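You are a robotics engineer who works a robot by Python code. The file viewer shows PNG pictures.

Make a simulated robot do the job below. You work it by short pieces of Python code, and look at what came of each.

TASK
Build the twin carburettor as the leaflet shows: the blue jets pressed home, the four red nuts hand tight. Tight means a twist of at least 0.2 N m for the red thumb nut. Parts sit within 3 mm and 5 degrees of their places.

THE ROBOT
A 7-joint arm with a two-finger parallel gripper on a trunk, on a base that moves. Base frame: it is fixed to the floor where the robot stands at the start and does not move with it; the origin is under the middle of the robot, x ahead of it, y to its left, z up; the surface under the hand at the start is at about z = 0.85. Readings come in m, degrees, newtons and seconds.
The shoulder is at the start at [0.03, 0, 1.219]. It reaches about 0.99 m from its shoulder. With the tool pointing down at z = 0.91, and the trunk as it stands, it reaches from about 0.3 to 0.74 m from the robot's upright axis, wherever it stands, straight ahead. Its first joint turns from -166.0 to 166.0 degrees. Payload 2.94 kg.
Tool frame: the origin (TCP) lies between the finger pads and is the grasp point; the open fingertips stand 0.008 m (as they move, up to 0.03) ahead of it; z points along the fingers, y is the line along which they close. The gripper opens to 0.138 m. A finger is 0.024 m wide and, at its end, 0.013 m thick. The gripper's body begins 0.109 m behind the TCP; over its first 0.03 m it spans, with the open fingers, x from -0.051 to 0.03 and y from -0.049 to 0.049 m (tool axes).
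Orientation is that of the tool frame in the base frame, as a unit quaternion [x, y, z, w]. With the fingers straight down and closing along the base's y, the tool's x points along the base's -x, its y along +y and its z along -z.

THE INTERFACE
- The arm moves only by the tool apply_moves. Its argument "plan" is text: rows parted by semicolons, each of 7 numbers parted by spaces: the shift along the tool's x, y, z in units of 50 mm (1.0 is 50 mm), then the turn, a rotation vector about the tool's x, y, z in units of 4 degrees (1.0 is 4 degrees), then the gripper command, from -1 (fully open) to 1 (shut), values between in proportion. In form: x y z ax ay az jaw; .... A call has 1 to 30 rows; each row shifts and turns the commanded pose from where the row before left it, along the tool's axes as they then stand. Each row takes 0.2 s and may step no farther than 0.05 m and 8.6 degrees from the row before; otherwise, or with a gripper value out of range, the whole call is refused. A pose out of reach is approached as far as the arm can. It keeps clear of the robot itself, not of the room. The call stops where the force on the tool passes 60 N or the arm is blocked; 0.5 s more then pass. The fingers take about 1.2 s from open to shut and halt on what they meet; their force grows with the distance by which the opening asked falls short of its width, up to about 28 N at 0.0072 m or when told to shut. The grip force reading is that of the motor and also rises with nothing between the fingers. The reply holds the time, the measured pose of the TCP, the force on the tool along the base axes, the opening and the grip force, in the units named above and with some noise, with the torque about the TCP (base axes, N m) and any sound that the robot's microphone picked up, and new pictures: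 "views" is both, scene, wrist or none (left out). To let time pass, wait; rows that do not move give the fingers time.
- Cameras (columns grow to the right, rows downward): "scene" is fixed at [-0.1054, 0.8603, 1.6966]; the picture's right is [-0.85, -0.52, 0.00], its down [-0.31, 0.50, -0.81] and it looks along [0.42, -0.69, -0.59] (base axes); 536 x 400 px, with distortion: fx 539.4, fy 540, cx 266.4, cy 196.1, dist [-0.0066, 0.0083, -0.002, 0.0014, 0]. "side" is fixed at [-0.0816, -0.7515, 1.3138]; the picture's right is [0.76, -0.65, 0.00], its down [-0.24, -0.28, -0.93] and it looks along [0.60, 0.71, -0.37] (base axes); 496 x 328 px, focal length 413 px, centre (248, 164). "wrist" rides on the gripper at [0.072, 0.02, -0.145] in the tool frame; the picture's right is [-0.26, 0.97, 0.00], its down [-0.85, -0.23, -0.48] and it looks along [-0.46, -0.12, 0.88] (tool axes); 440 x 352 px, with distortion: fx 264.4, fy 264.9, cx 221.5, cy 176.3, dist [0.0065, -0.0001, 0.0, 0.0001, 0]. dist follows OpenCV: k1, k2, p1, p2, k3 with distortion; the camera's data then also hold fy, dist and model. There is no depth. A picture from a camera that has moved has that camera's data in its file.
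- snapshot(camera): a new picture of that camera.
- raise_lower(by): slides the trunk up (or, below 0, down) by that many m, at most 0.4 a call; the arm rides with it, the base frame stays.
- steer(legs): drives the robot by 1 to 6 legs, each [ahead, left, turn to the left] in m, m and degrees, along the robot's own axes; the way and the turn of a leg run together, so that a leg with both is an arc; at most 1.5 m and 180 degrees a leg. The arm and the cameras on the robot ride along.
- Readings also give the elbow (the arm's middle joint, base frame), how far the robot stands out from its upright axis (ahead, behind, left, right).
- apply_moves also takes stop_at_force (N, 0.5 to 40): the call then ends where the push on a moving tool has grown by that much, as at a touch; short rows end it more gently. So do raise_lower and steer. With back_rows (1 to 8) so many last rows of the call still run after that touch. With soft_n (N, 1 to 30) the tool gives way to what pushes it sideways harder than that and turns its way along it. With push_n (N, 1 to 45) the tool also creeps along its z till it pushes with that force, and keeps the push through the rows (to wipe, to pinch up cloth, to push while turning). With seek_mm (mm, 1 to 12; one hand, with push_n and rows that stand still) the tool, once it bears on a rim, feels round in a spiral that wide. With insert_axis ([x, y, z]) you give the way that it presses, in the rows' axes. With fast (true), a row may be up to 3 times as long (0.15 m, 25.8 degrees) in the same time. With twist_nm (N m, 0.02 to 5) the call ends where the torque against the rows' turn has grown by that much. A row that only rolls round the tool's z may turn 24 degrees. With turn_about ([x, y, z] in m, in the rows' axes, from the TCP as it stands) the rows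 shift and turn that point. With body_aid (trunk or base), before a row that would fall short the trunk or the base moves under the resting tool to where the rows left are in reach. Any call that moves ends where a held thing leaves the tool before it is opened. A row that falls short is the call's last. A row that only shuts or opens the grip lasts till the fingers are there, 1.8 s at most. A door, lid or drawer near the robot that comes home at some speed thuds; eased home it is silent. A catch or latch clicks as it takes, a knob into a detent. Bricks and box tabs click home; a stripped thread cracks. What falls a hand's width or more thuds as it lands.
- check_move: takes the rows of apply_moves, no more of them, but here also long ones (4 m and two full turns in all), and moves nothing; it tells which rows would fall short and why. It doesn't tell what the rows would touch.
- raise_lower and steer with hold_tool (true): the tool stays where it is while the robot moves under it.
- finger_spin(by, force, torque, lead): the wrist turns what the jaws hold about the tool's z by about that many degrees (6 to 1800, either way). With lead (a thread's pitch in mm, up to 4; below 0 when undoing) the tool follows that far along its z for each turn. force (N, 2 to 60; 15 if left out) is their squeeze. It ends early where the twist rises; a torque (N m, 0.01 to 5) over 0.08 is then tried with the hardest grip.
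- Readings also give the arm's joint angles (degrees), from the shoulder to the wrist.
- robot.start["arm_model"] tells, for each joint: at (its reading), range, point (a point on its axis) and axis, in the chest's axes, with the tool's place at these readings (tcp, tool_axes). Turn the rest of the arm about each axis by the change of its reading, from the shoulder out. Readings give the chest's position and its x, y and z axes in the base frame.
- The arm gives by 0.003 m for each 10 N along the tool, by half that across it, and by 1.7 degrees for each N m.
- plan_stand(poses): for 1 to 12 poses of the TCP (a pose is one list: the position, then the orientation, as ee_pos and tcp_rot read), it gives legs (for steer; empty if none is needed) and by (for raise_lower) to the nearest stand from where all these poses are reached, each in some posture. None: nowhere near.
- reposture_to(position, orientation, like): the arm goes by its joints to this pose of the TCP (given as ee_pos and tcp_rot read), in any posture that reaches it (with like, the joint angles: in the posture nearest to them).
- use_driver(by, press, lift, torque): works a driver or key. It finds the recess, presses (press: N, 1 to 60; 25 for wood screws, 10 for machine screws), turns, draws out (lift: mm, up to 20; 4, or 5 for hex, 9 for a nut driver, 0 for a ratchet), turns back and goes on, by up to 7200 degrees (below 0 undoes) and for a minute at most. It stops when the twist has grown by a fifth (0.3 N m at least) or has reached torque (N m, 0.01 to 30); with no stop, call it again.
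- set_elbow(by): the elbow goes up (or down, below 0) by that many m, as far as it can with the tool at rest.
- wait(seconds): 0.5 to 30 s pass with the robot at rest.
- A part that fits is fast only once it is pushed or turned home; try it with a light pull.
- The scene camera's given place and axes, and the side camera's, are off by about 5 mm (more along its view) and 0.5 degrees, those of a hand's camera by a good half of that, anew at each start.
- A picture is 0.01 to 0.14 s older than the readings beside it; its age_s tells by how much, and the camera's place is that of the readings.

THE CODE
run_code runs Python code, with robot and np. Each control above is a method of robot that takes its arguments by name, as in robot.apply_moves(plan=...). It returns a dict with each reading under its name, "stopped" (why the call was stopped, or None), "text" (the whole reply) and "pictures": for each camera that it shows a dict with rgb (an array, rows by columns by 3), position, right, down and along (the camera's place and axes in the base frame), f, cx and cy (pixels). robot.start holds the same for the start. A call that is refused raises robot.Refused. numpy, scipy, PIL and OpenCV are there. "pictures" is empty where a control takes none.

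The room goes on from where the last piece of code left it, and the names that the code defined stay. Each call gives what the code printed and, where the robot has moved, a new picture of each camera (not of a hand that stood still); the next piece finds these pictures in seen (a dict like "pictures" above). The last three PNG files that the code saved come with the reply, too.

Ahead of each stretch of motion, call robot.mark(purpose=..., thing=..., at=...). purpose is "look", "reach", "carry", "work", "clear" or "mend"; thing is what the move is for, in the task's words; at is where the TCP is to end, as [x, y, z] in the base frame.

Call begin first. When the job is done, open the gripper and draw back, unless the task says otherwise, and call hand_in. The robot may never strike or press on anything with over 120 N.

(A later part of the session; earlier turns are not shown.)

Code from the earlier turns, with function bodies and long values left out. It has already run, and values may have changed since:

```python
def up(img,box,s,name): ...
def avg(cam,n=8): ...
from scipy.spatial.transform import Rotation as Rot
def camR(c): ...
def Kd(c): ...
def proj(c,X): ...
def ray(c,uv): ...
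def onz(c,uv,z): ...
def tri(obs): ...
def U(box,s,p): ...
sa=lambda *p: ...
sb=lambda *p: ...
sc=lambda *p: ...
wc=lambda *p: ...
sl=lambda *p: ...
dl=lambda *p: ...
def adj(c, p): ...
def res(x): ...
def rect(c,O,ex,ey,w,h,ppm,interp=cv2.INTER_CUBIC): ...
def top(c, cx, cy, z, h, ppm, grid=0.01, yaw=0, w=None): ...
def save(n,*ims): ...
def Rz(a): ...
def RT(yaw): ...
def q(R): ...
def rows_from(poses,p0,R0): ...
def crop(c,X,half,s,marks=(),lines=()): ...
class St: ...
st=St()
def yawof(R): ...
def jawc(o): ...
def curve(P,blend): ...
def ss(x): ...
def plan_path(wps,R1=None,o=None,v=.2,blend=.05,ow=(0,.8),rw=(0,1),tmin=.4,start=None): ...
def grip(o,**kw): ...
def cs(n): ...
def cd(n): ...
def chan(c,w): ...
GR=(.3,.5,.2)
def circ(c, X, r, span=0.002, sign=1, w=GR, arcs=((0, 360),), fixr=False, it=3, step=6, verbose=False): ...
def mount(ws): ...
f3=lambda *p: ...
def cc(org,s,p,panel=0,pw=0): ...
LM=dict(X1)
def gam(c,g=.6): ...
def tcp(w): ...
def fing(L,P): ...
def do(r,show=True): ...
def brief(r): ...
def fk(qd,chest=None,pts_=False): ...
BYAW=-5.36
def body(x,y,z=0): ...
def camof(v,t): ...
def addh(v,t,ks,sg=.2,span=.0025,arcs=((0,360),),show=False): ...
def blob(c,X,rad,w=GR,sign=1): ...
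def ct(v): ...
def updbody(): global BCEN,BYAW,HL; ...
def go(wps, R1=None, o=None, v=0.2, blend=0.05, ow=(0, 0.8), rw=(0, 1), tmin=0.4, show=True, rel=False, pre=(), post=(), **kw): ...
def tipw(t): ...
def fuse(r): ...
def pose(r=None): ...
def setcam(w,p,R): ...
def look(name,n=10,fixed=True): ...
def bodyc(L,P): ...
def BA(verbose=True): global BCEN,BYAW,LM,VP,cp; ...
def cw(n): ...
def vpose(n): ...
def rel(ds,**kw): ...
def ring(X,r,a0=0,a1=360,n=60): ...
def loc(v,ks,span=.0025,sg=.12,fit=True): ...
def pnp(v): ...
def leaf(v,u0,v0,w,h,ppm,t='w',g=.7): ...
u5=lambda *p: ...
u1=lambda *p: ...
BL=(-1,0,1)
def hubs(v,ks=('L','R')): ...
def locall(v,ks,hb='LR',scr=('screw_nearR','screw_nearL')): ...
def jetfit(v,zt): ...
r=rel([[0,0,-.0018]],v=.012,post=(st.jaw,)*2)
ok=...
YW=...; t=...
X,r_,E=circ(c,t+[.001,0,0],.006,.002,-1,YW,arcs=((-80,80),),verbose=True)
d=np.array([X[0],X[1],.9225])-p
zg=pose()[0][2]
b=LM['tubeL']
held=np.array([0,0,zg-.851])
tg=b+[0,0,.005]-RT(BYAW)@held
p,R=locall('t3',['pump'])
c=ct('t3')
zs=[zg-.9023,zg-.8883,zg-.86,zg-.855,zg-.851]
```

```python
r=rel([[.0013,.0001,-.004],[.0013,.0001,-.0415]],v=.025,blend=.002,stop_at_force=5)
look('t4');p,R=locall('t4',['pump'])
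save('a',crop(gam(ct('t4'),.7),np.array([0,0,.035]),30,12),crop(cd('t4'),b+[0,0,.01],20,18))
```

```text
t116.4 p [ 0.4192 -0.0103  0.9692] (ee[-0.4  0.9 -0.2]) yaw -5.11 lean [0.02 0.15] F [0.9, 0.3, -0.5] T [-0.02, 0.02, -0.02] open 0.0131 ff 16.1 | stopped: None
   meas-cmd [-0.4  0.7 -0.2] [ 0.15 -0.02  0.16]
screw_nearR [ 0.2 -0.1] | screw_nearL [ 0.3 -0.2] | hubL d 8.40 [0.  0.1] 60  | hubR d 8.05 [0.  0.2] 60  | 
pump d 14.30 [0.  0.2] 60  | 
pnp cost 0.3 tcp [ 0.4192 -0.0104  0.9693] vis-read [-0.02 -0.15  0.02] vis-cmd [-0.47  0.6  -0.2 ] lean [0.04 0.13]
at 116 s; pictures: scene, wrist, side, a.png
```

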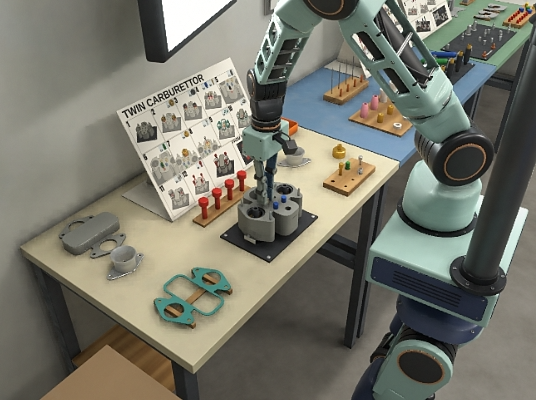

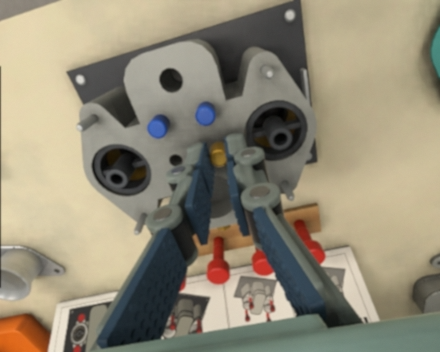

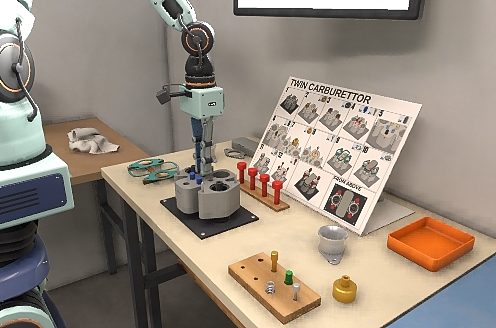

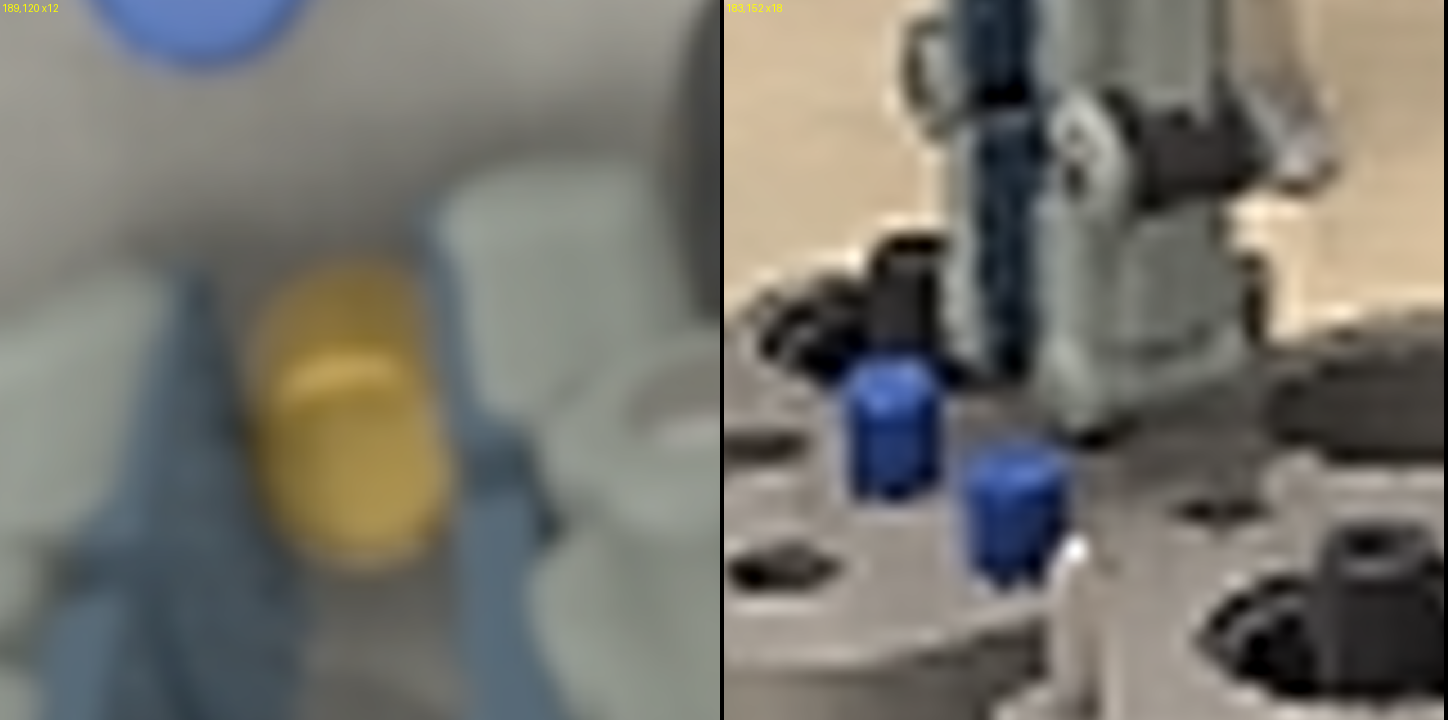

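```python
r=rel([[0,0,-.0022]],v=.012,post=(st.jaw,)*2)
robot.mark(purpose='clear',thing='brass tube (left)',at=list(st.cP))
grip(.021)
t=LM['tube2'];p=st.cP
robot.mark(purpose='reach',thing='second brass tube',at=[t[0],t[1],.9225])
go([[p[0],p[1],1.02],[t[0],t[1],1.01],[t[0],t[1],.944]],BYAW,.026,blend=[.035,.06],ow=(.3,.8))
look('t5');c=cw('t5')
X,r_,E=circ(c,t,.006,.002,-1,YW,arcs=((-80,80),),verbose=True)
save('a',crop(c,t,30,12,[t,X],[E,ring([X[0],X[1],.8645],.0045,n=24)]),crop(cd('t5'),LM['tubeL']+[0,-.016,.007],20,18,[LM[k]+[0,0,z] for k in('jetL','jetR','tubeL') for z in(0,.014)]))
```

```text
t117.3 p [ 0.4191 -0.0106  0.9678] (ee[0.2 0.4 0.2]) yaw -5.11 lean [0.09 0.11] F [0.4, 0.2, 3.8] T [0.03, -0.01, 0.01] open 0.0131 ff 16.2 | stopped: None
   > mean force: [0.2, -0.18, 3.1]
   meas-cmd [-0.5  0.4  0.5] [ 0.1  -0.09  0.16]
t117.9 p [ 0.4183 -0.0101  0.9662] (ee[-0.1 -0.1  0.3]) yaw -5.12 lean [0.13 0.21] F [0.7, -0.5, 0.2] T [-0.02, -0.01, 0.03] open 0.0208 ff 0.1 | stopped: None
   > mean force: [-0.12, -0.26, 0.93]
t121.2 p [ 0.3564 -0.3133  0.9431] (ee[-1.  -0.1  0.2]) yaw -5.08 lean [0.23 0.02] F [0.6, -0.3, 0.6] T [-0.04, 0.01, 0.01] open 0.0259 ff 0.0 | stopped: None
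   meas-cmd [-1.6 -0.6 -0.9] [ 0.02 -0.23  0.19]
circ [ 0.3578 -0.3134  0.9024] d 11.55 n 27 rms 0.14
at 121 s; pictures: scene, wrist, side, a.png
```

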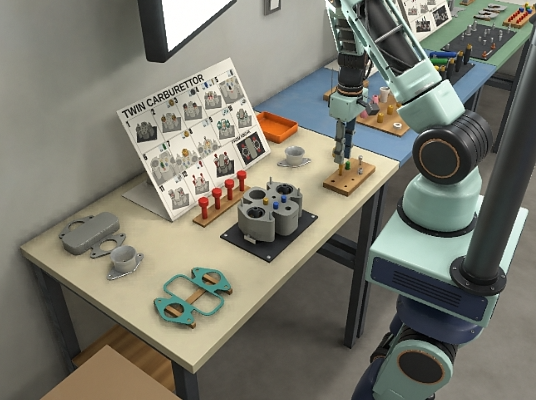

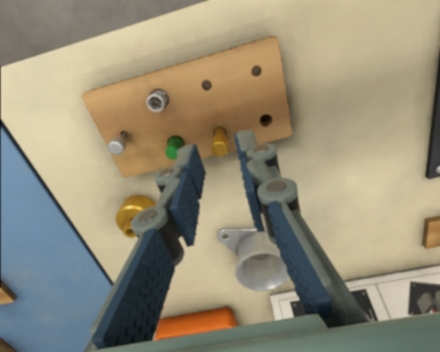

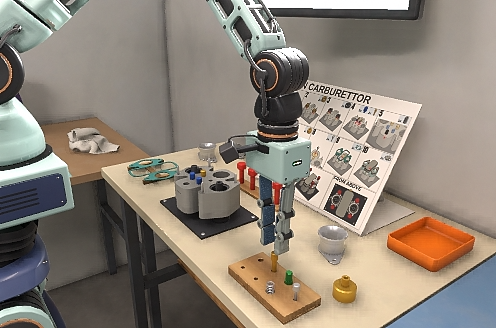

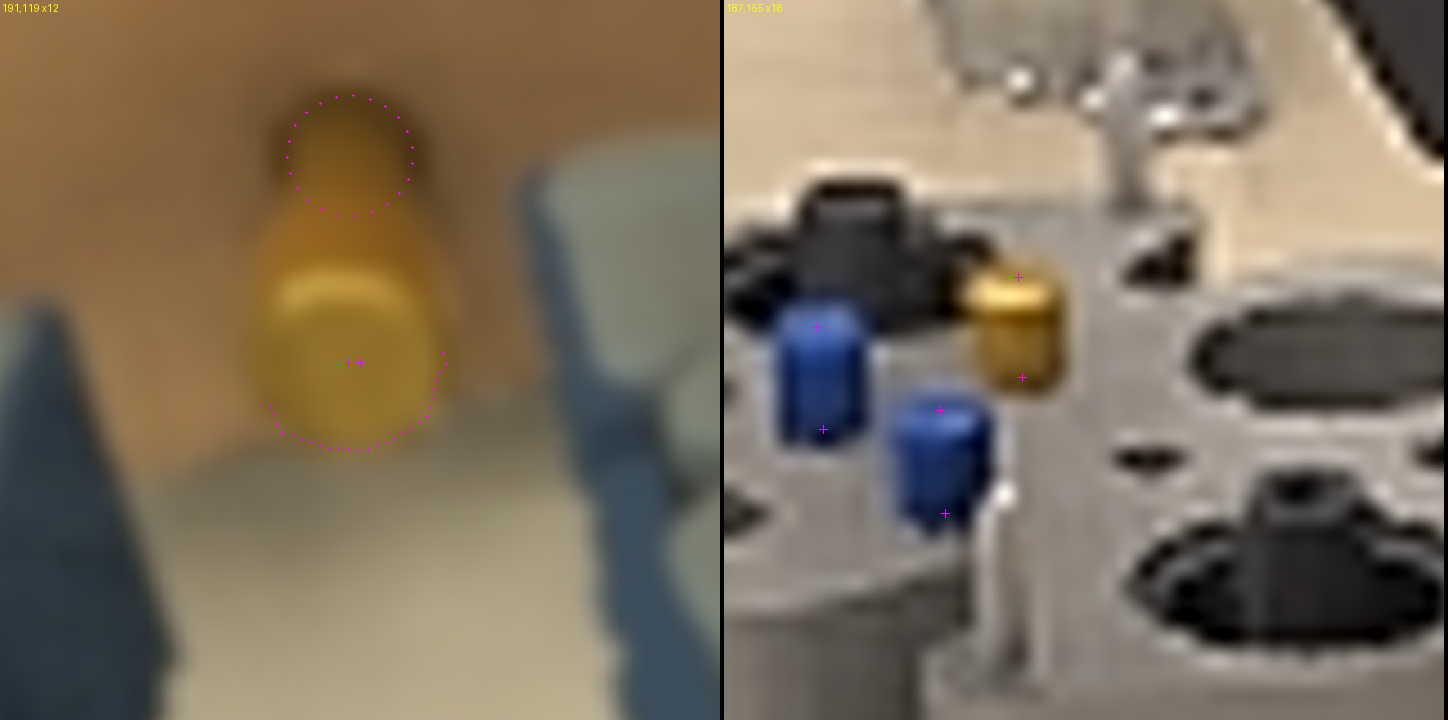

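```python
p,R=vpose('t5');d=np.array([X[0],X[1],.9225])-p;print(d)
rel([[d[0],d[1]*.7,d[2]/2],[d[0],d[1]*.7,d[2]]],v=.06,blend=.005)
grip(.007)
zg=pose()[0][2]
b=LM['tubeR'];held=np.array([0,0,zg-.854]);tg=b+[0,0,.006]-RT(BYAW)@held;p=st.cP
robot.mark(purpose='carry',thing='brass tube to the right tube hole',at=[b[0],b[1],.968])
go([[p[0],p[1],.96],[p[0]+.005,p[1]+.02,1.045],[tg[0],tg[1],1.045],tg],BYAW,blend=[.01,.06,.025])
look('t6');p,R=locall('t6',['pump'],'L')
c=ct('t6')
X,r_,E=circ(c,[0,0,zg-.9023],.0057,.002,-1,YW,arcs=((140,215),),fixr=True,step=3,verbose=True)
X2,r2,E2=circ(c,held,.0039,.002,-1,YW,arcs=((-95,50),),fixr=True,step=3,verbose=True)
print('tip - hole',(p+R@X2-b)*1000)
save('a',crop(gam(c,.7),np.array([0,0,.045]),30,14,[X,X2],[E,E2]),crop(cs('t6'),b+[0,0,.02],22,18,[p+R@X2,b]))
```

```text
[ 0.0014 -0.0001 -0.0206]
t121.9 p [ 0.3599 -0.3143  0.9219] (ee[-0.3  1.2 -0.1]) yaw -5.09 lean [0.25 0.06] F [0.8, 0.8, -0.2] T [-0.04, 0.01, 0.0] open 0.0259 ff 0.1 | stopped: None
   meas-cmd [ 0.5 -1.6 -1.5] [ 0.06 -0.25  0.18]
t123.0 p [ 0.3599 -0.3142  0.922 ] (ee[-0.3  1.2 -0.1]) yaw -5.10 lean [0.27 0.05] F [-0.4, 0.6, 0.7] T [0.02, -0.01, -0.01] open 0.0134 ff 16.4 | stopped: None
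   > mean force: [0.09, -0.22, -0.13]
t126.2 p [ 0.4152 -0.0422  1.0038] (ee[ 0.6 -0.   0.4]) yaw -5.11 lean [ 0.11 -0.02] F [-0.2, 0.5, -0.1] T [0.02, 0.0, 0.0] open 0.0134 ff 16.7 | stopped: None
   meas-cmd [-0.2  0.8 -3.6] [-0.02 -0.11  0.16]
screw_nearR [0.1 0.3] | screw_nearL [-0.9  0.4] | hubL d 8.24 [-0.3 -0.6] 60  | 
pump d 14.16 [ 0.  -0.2] 60  | 
pnp cost 1.9 tcp [ 0.4151 -0.042   1.0046] vis-read [-0.11  0.23  0.85] vis-cmd [-0.33  1.06 -2.76] lean [0.09 0.03]
circ [ 0.0011 -0.0002  0.0197] d 11.40 n 25 rms 0.13
circ [0.001  0.0004 0.068 ] d 7.80 n 49 rms 0.32
tip - hole [-1.219   1.5776  3.2411]
at 126 s; pictures: scene, wrist, side, a.png
```

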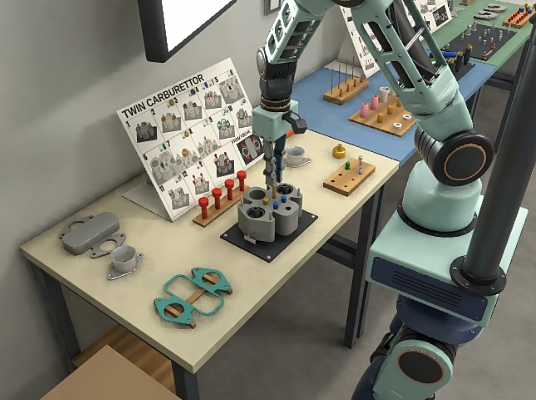

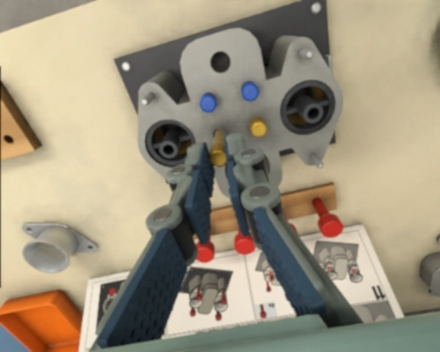

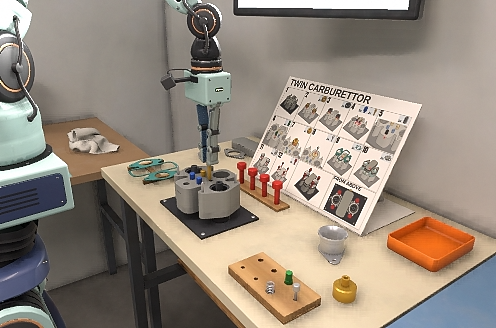

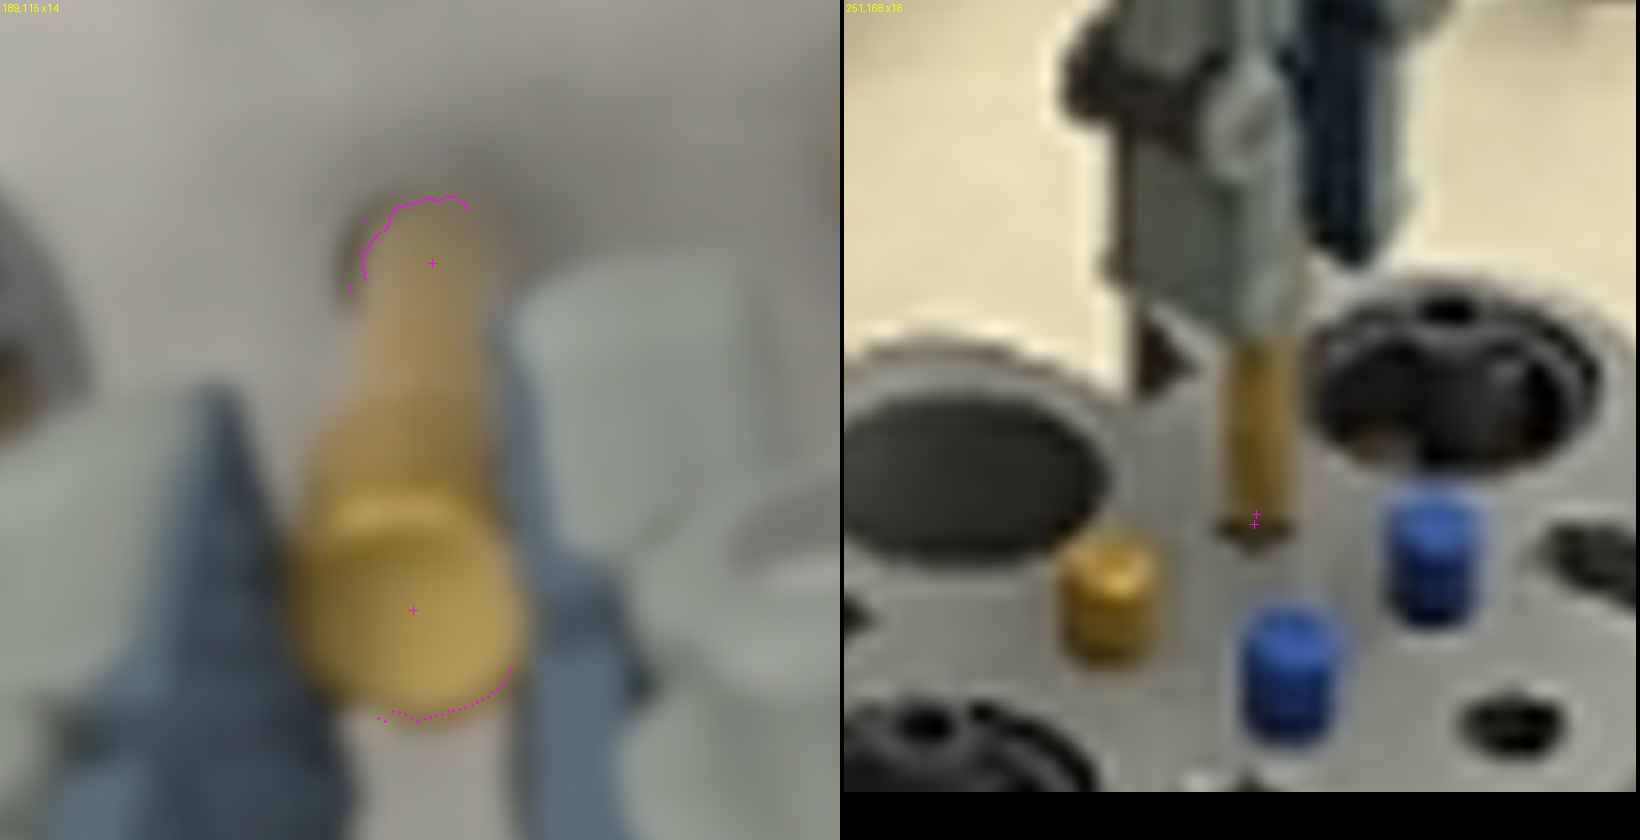

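```python
r=rel([[.0013,-.0012,-.001],[.0013,-.0012,-.0415]],v=.025,blend=.001,stop_at_force=5)
look('t7');p,R=locall('t7',['pump'],'L')
save('a',crop(gam(ct('t7'),.7),np.array([0,0,.035]),30,12),crop(cd('t7'),b+[0,0,.01],20,18))
```

```text
t129.5 p [ 0.4153 -0.0434  0.9667] (ee[0.6 0.2 0.2]) yaw -5.13 lean [0.09 0.  ] F [-0.2, -0.1, 1.0] T [0.0, -0.02, 0.04] open 0.0134 ff 16.3 | stopped: stopped in row 13: the force on the tool changed by as much as was asked; the commanded pose now lies on the row's line, as far along as the tool got
   > stopped in row 13: the force on the tool changed by as much as was asked; the commanded pose now lies on the row's line, as far along as the tool got
   meas-cmd [0. 0. 0.] [ 0.   -0.09  0.14]
screw_nearR [-0.5 -0.7] | screw_nearL [ 0.2 -0.3] | hubL d 8.39 [-0.4  0.4] 60  | 
pump d 14.36 [-0.6  0.3] 60  | 
pnp cost 3.0 tcp [ 0.4159 -0.0437  0.9665] vis-read [ 0.62 -0.26 -0.28] vis-cmd [ 0.62 -0.26 -0.28] lean [0.06 0.06]
at 130 s; pictures: scene, wrist, side, a.png
```

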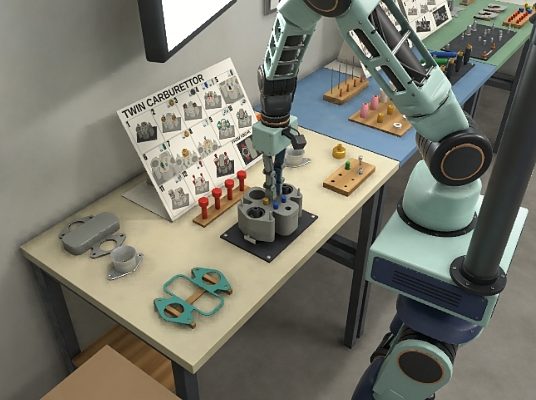

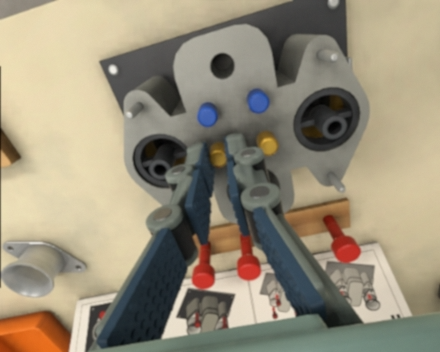

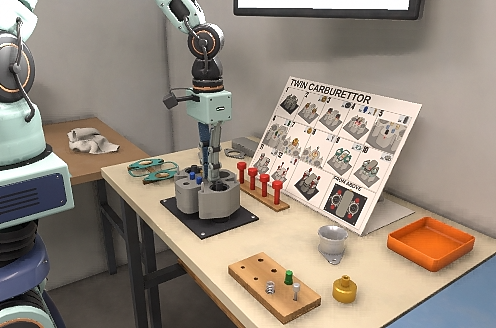

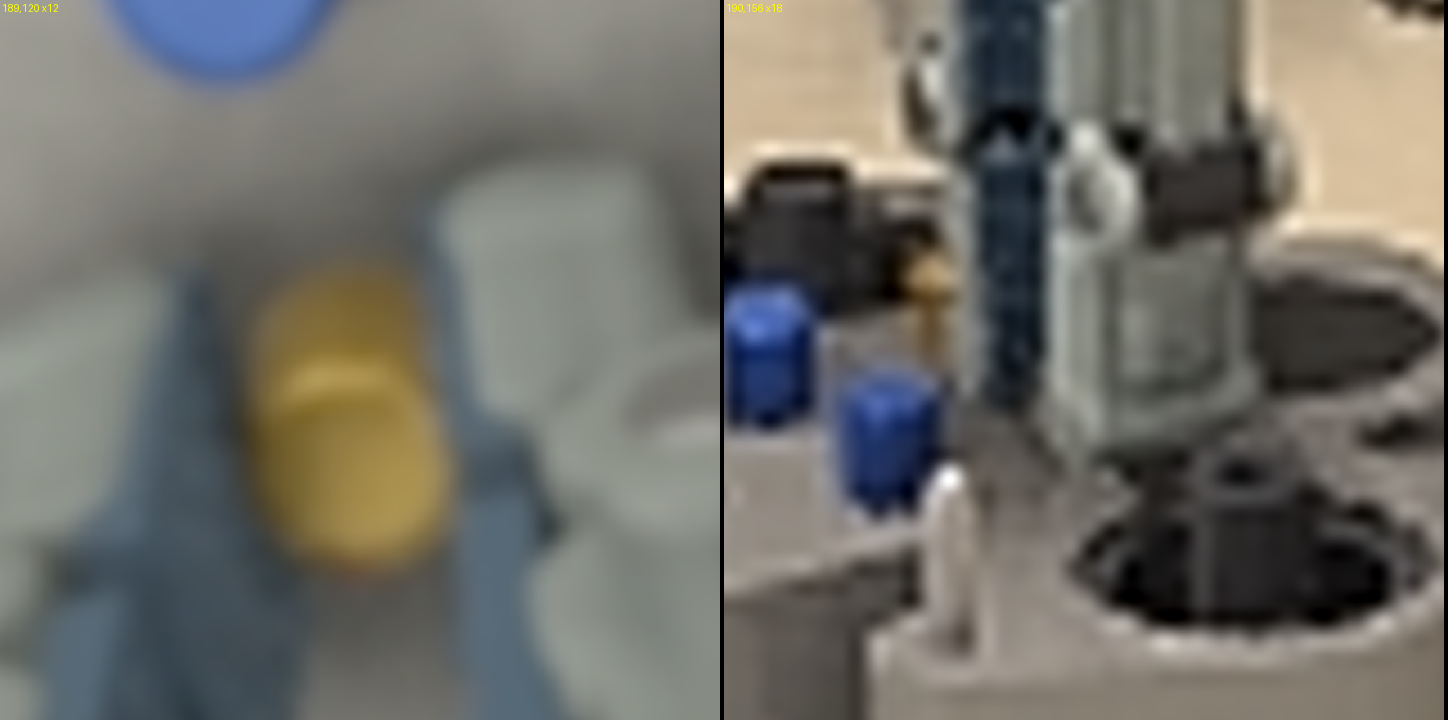

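```python
st.cP[:2]=tg[:2]+[.0013,-.0012]
def go(wps,R1=None,o=None,v=.2,blend=.05,ow=(0,.8),rw=(0,1),tmin=.4,show=True,pre=(),post=(),**kw):
    wps=[np.array(w,float) for w in wps]
    poses,p0,R0,o1=plan_path(wps,R1,o,v,blend,ow,rw,tmin,start=(st.cP,st.cR))
    poses=[(p0,R0,jawc(x)) for x in pre]+poses+[(poses[-1][0],poses[-1][1],jawc(x)) for x in post]
    assert len(poses)<=30,len(poses)
    r=robot.apply_moves(plan=rows_from(poses,p0,R0),**kw); st.jaw=post[-1] if len(post) else o1
    r=do(r,show)
    if 'push_n' in kw or 'soft_n' in kw: st.cP,st.cR=pose()[0],poses[-1][1]
    elif r['stopped']:
        m=pose()[0];P=[p0]+[x[0] for x in poses];best=None
        for i in range(len(poses)):
            e=P[i+1]-P[i];L=e@e
            x=P[i]+e*np.clip((m-P[i])@e/L,0,1) if L>0 else P[i]
            if best is None or np.linalg.norm(x-m)<best[0]: best=(np.linalg.norm(x-m),x,poses[i][1])
        st.cP,st.cR=best[1],best[2]
    else: st.cP,st.cR=poses[-1][:2]
    if show: print('   meas-cmd',np.round((pose()[0]-st.cP)*1000,1),np.round(np.degrees(Rot.from_matrix(pose()[1]@st.cR.T).as_rotvec()),2))
    return r
robot.mark(purpose='clear',thing='brass tube (right)',at=list(st.cP))
grip(.0205)
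t=LM['spring'];p=st.cP
robot.mark(purpose='reach',thing='spring',at=[t[0],t[1],.901])
go([[p[0],p[1],1.02],[t[0],t[1],1.0],[t[0],t[1],.924]],BYAW,.026,blend=[.035,.06],ow=(.3,.8))
look('s1');c=cw('s1')
X,r_,E=circ(c,t,.006,.002,-1,BL,arcs=((-90,90),),verbose=True)
save('a',crop(c,t,30,12,[t,X],[E,ring([X[0],X[1],.8645],.007,n=24)]),crop(cd('s1'),LM['tubeL']+[0,-.016,.007],20,18,[LM[k]+[0,0,z] for k in('jetL','jetR','tubeL','tubeR') for z in(0,.014)]))
```

```text
t130.1 p [ 0.4153 -0.0434  0.9667] (ee[0.6 0.2 0.2]) yaw -5.13 lean [0.09 0.  ] F [0.3, -0.4, 0.3] T [-0.02, 0.0, -0.01] open 0.0199 ff 0.0 | stopped: None
   > mean force: [0.28, -0.21, -0.28]
t133.3 p [ 0.3139 -0.3503  0.9206] (ee[ 0.5  0.6 -0.2]) yaw -5.11 lean [ 0.1 -0. ] F [-0.3, 0.3, -0.5] T [0.0, -0.02, -0.03] open 0.0259 ff 0.2 | stopped: None
   meas-cmd [-0.4 -1.6 -3.4] [-0.   -0.1   0.16]
circ [ 0.3139 -0.3491  0.8801] d 14.01 n 30 rms 0.26
at 133 s; pictures: scene, wrist, side, a.png
```

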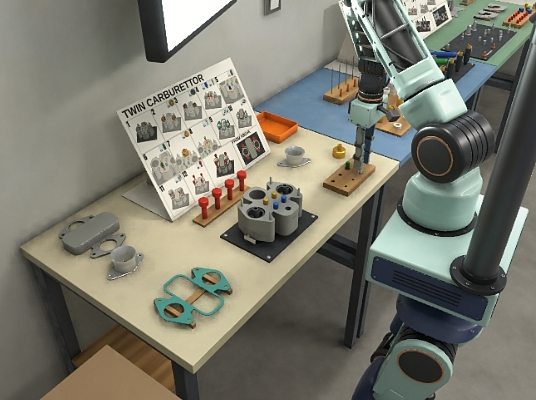

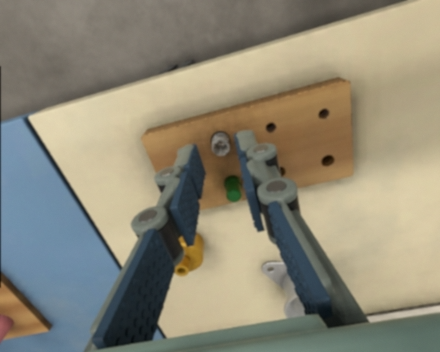

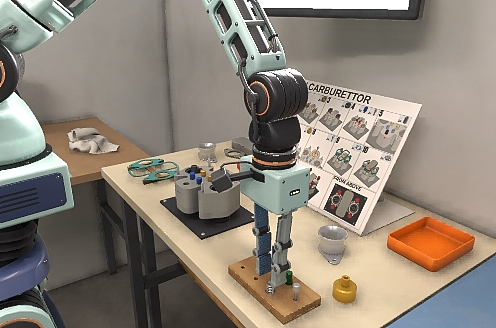

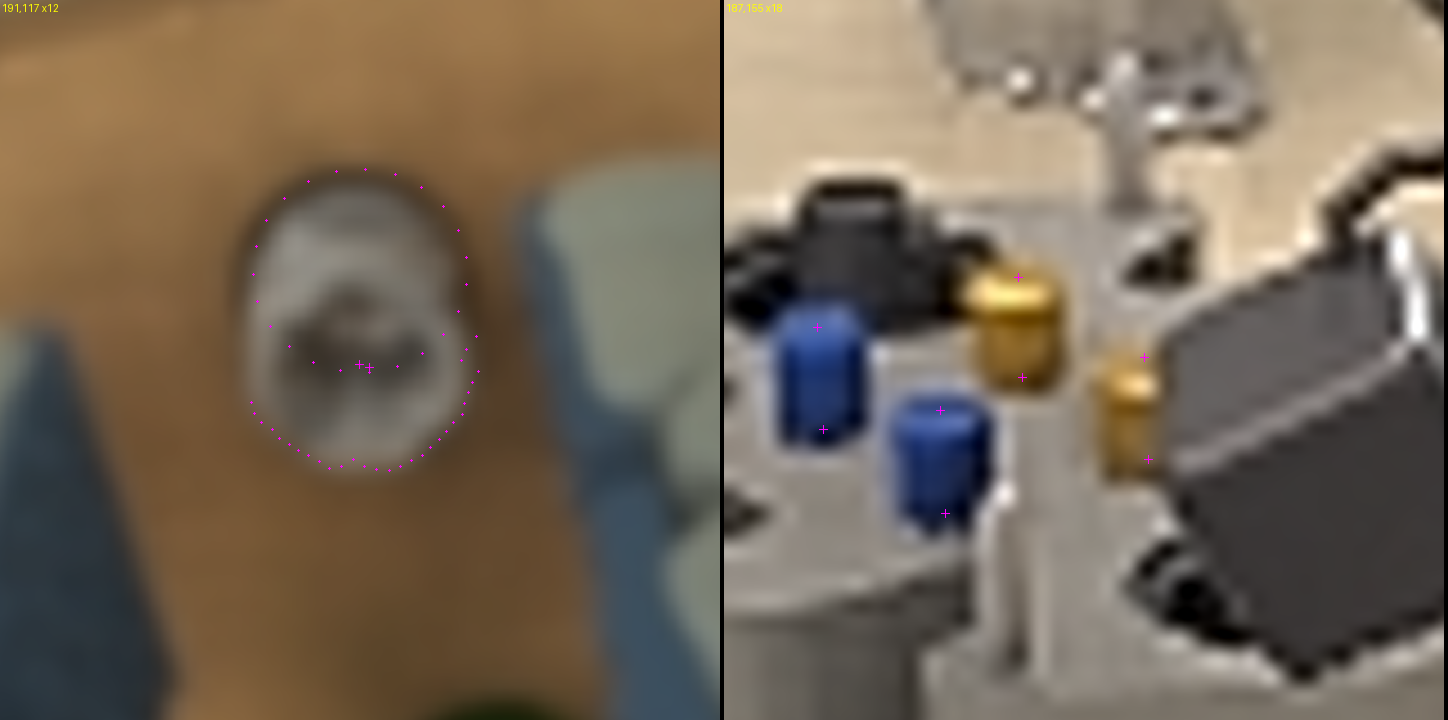

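```python
st.cP[2]-=.002
p,R=vpose('s1');d=np.array([.3142,-.3492,.902])-p;print(d)
rel([[d[0],d[1]*.8,d[2]/2],[d[0],d[1]*.8,d[2]]],v=.06,blend=.005)
grip(.0095)
look('s2',fixed=False);zg=pose()[0][2]
b=LM['pump'];held=np.array([0,0,zg-.854]);tg=b+[0,0,.006]-RT(BYAW)@held;p=st.cP
robot.mark(purpose='carry',thing='spring into the pump bore',at=[b[0],b[1],.9655])
go([[p[0],p[1],.93],[p[0]+.005,p[1]+.02,1.02],[tg[0]-.005,tg[1],1.02],tg],BYAW,blend=[.01,.06,.025])
look('s3');p,R=locall('s3',[])
c=ct('s3');zs=[zg-.88,zg-.86,zg-.855,zg-.851]
save('a',crop(gam(c,.8),np.array([0,0,.04]),30,14,[[0,0,z] for z in zs],[ring([0,0,zs[0]],.0065,n=20),ring(held,.0065,-80,80,n=10)]),crop(cd('s3'),b+[0,0,.02],22,18,[p+R@[0,0,z] for z in zs]+[b]))
save('b',crop(cs('s3'),b+[0,0,.02],22,18,[p+R@[0,0,z] for z in zs]+[b]),crop(gam(cw('s3'),.8),b,30,12,lines=[ring(b,.0071,n=30)]))
```

```text
[ 0.0003  0.0011 -0.0186]
t134.2 p [ 0.3152 -0.3481  0.9036] (ee[0.2 0.4 0.2]) yaw -5.14 lean [ 0.14 -0.02] F [0.8, 0.1, 0.5] T [-0.05, -0.01, 0.02] open 0.0259 ff 0.0 | stopped: None
   meas-cmd [ 0.6 -0.3  0.1] [-0.02 -0.14  0.13]
t134.9 p [ 0.3152 -0.3481  0.9036] (ee[0.2 0.4 0.3]) yaw -5.14 lean [ 0.14 -0.03] F [1.1, -0.3, 0.3] T [0.02, -0.03, 0.0] open 0.0136 ff 13.3 | stopped: None
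   > mean force: [0.02, 0.05, 0.19]
t138.4 p [ 0.3634 -0.0223  0.9899] (ee[ 0.1  0.  -0.2]) yaw -5.08 lean [ 0.15 -0.02] F [-0.4, 0.2, -0.2] T [0.01, 0.0, -0.03] open 0.0136 ff 13.0 | stopped: None
   meas-cmd [-0.7 -0.1  0.9] [-0.02 -0.15  0.19]
screw_nearR [-0.1 -0.1] | screw_nearL [-0.6 -0.4] | hubL d 8.14 [-0.3 -0.2] 60  | hubR d 6.87 [-0.3 -2.1] 60 BAD | 

pnp cost 0.8 tcp [ 0.3636 -0.0222  0.9901] vis-read [0.14 0.18 0.18] vis-cmd [-0.57  0.04  1.07] lean [0.17 0.01]
at 138 s; pictures: scene, wrist, side, a.png, b.png
```

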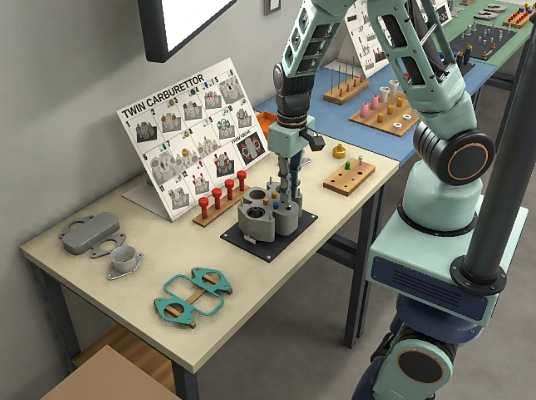

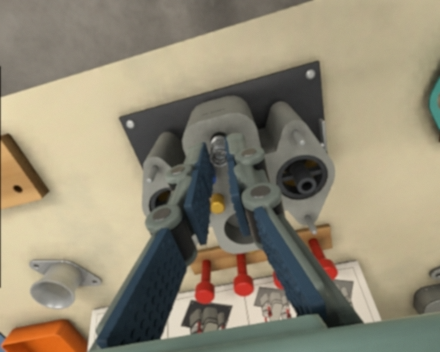

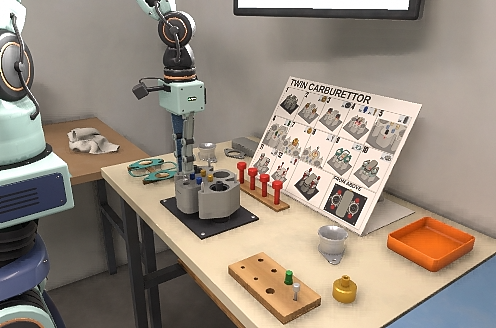

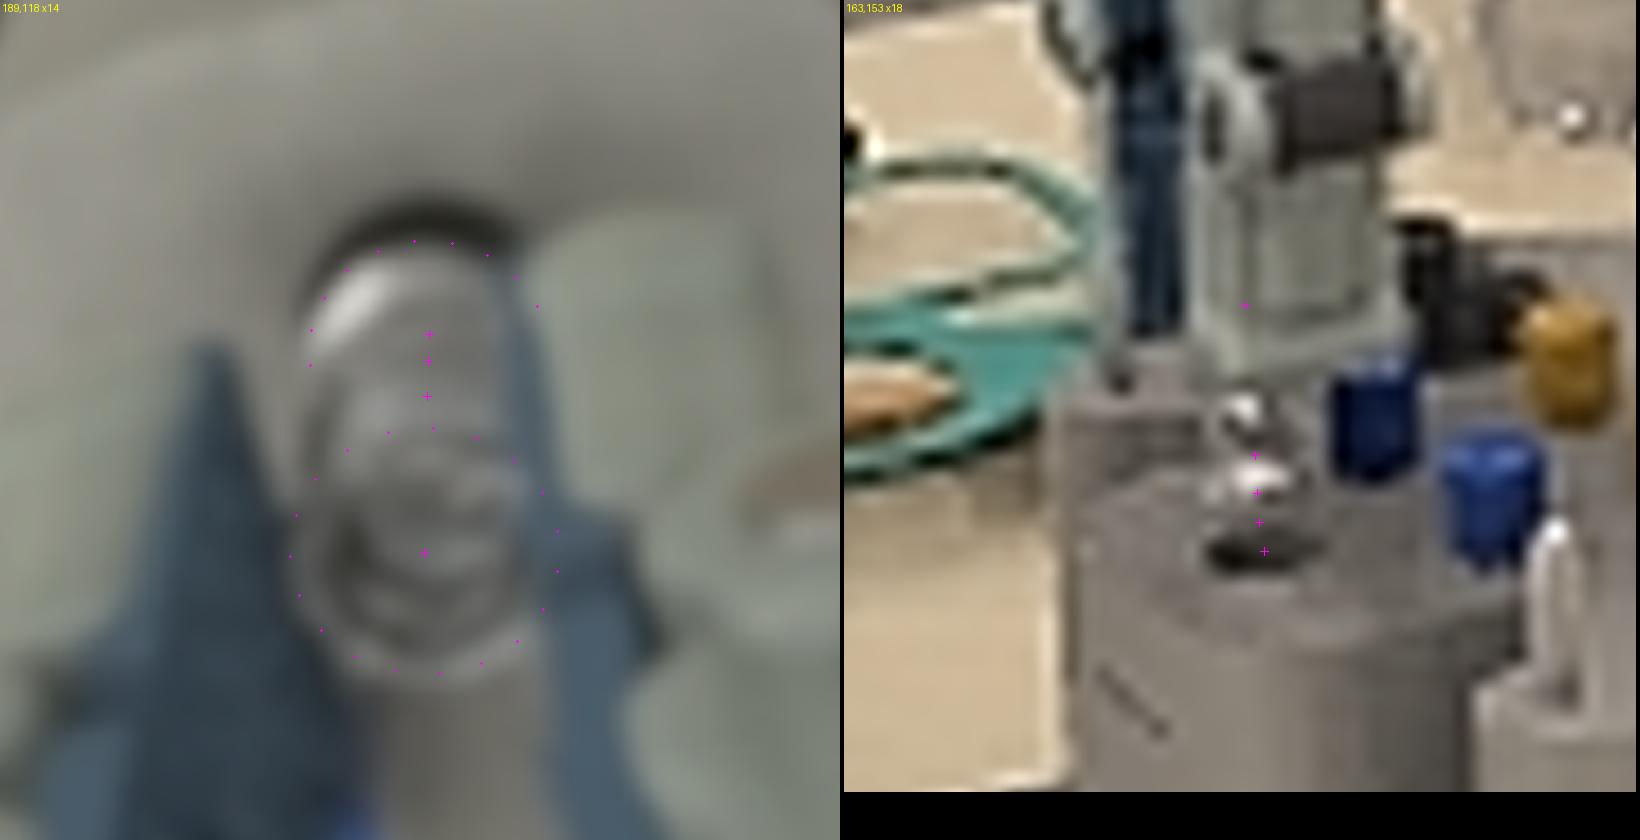

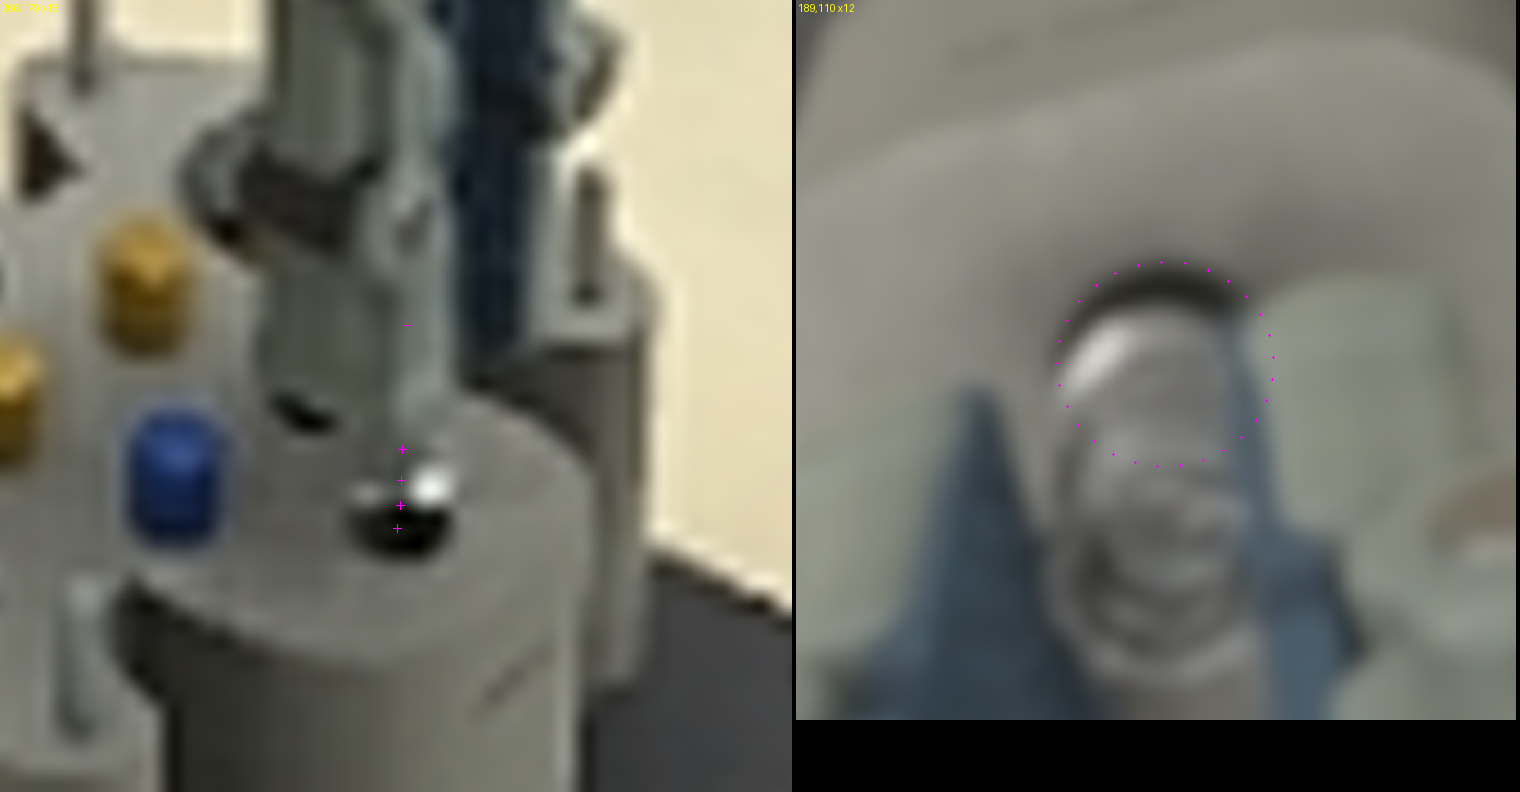

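```python
print(b)
r=rel([[.0005,.0001,-.004],[.0005,.0001,-.024]],v=.025,blend=.002,stop_at_force=4)
look('s4');p,R=locall('s4',[],'L')
im=crop(gam(ct('s4'),.8),np.array([0,0,.035]),30,12)
if not r['stopped']:
    robot.mark(purpose='clear',thing='spring',at=list(st.cP))
    grip(.024)
    look('s5');locall('s5',['pump'],'L')
    save('a',im,crop(gam(cw('s5'),.6),b,30,12))
else: save('a',im)
```

```text
[ 0.3641 -0.0222  0.9334]
t140.4 p [ 0.3648 -0.0215  0.9652] (ee[ 0.6  0.3 -0.3]) yaw -5.11 lean [ 0.14 -0.03] F [-0.1, -0.2, -0.6] T [0.0, -0.01, 0.01] open 0.0136 ff 12.8 | stopped: None
   meas-cmd [0.2 0.5 0.1] [-0.03 -0.14  0.16]
screw_nearR [ 0.2 -0.6] | screw_nearL [-0.2 -0.8] | hubL d 8.15 [-0.6  0. ] 60  | 

pnp cost 0.8 tcp [ 0.3652 -0.0216  0.9655] vis-read [ 0.34 -0.09  0.32] vis-cmd [0.54 0.46 0.45] lean [ 0.19 -0.05]
t140.9 p [ 0.3649 -0.0215  0.9651] (ee[ 0.5  0.3 -0.2]) yaw -5.04 lean [ 0.09 -0.08] F [-0.4, 0.0, 0.2] T [-0.02, -0.01, 0.01] open 0.0237 ff 0.0 | stopped: None
   > mean force: [-0.16, -0.12, 0.04]
screw_nearR [ 0.1 -0.5] | screw_nearL [-0.4 -1.1] | hubL d 8.09 [-0.7  0.1] 60  | 
pump d 14.39 [-0.3  0.2] 60  | 
pnp cost 2.6 tcp [ 0.365  -0.0217  0.9655] vis-read [ 0.18 -0.13  0.39] vis-cmd [0.41 0.42 0.48] lean [ 0.19 -0.06]
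at 141 s; pictures: scene, wrist, side, a.png
```

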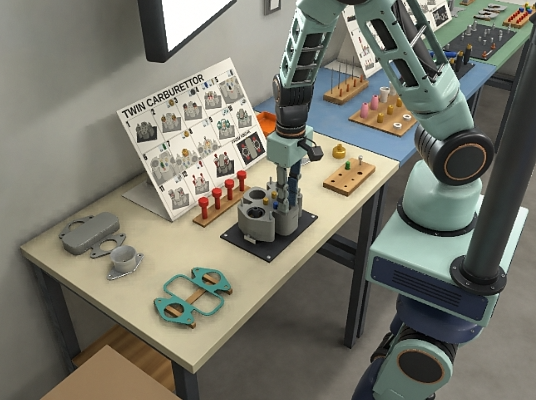

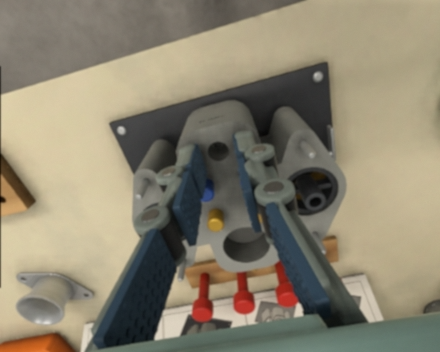

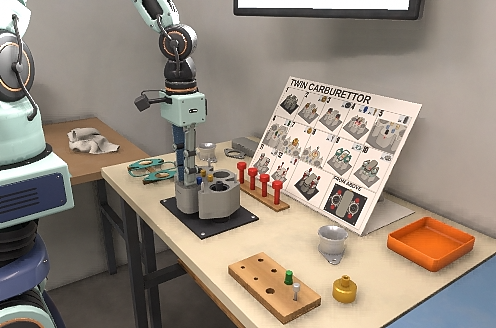

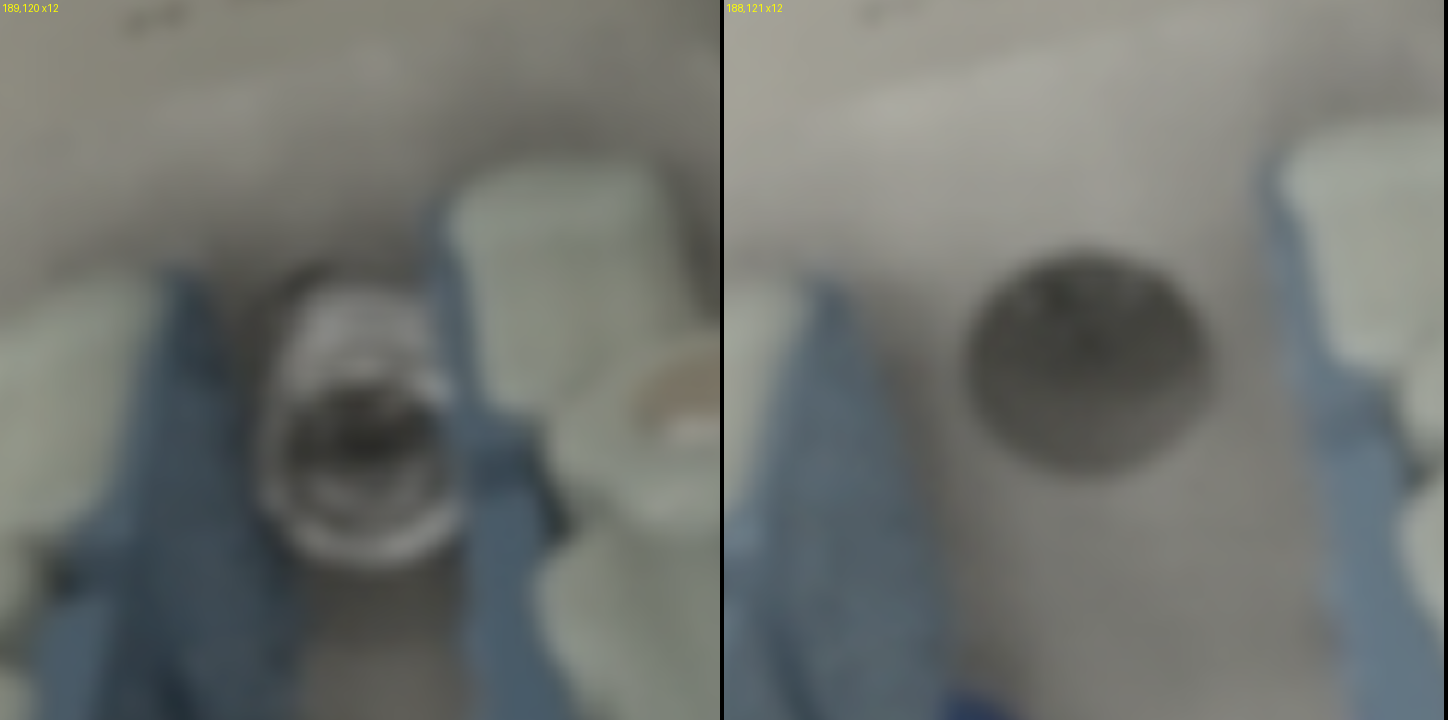

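```python
t=LM['green'];p=st.cP
robot.mark(purpose='reach',thing='green plunger',at=[t[0],t[1],.9075])
go([[p[0],p[1],1.02],[t[0],t[1],1.0],[t[0],t[1],.93]],BYAW,blend=[.035,.06])
look('g1');c=cw('g1');GN=(-1,1.2,-.2)
X,r_,E=circ(c,t,.005,.002,-1,GN,arcs=((-90,90),),verbose=True)
X2,r2,E2=circ(c,[X[0],X[1],.8645],.0068,.002,1,GR,arcs=((100,260),),verbose=True)
save('a',crop(gam(c,.8),t,30,12,[t,X],[E,E2]))
```

```text
t144.4 p [ 0.355  -0.3522  0.931 ] (ee[0.2 0.7 0.3]) yaw -5.09 lean [ 0.11 -0.1 ] F [0.3, 0.4, -0.2] T [-0.03, 0.02, 0.03] open 0.0237 ff 0.0 | stopped: None
   meas-cmd [0.4 0.  1. ] [-0.1  -0.11  0.18]
circ [ 0.3548 -0.3527  0.8855] d 11.02 n 30 rms 0.10
circ [ 0.3553 -0.353   0.8645] d 16.02 n 27 rms 0.07
at 144 s; pictures: scene, wrist, side, a.png
```

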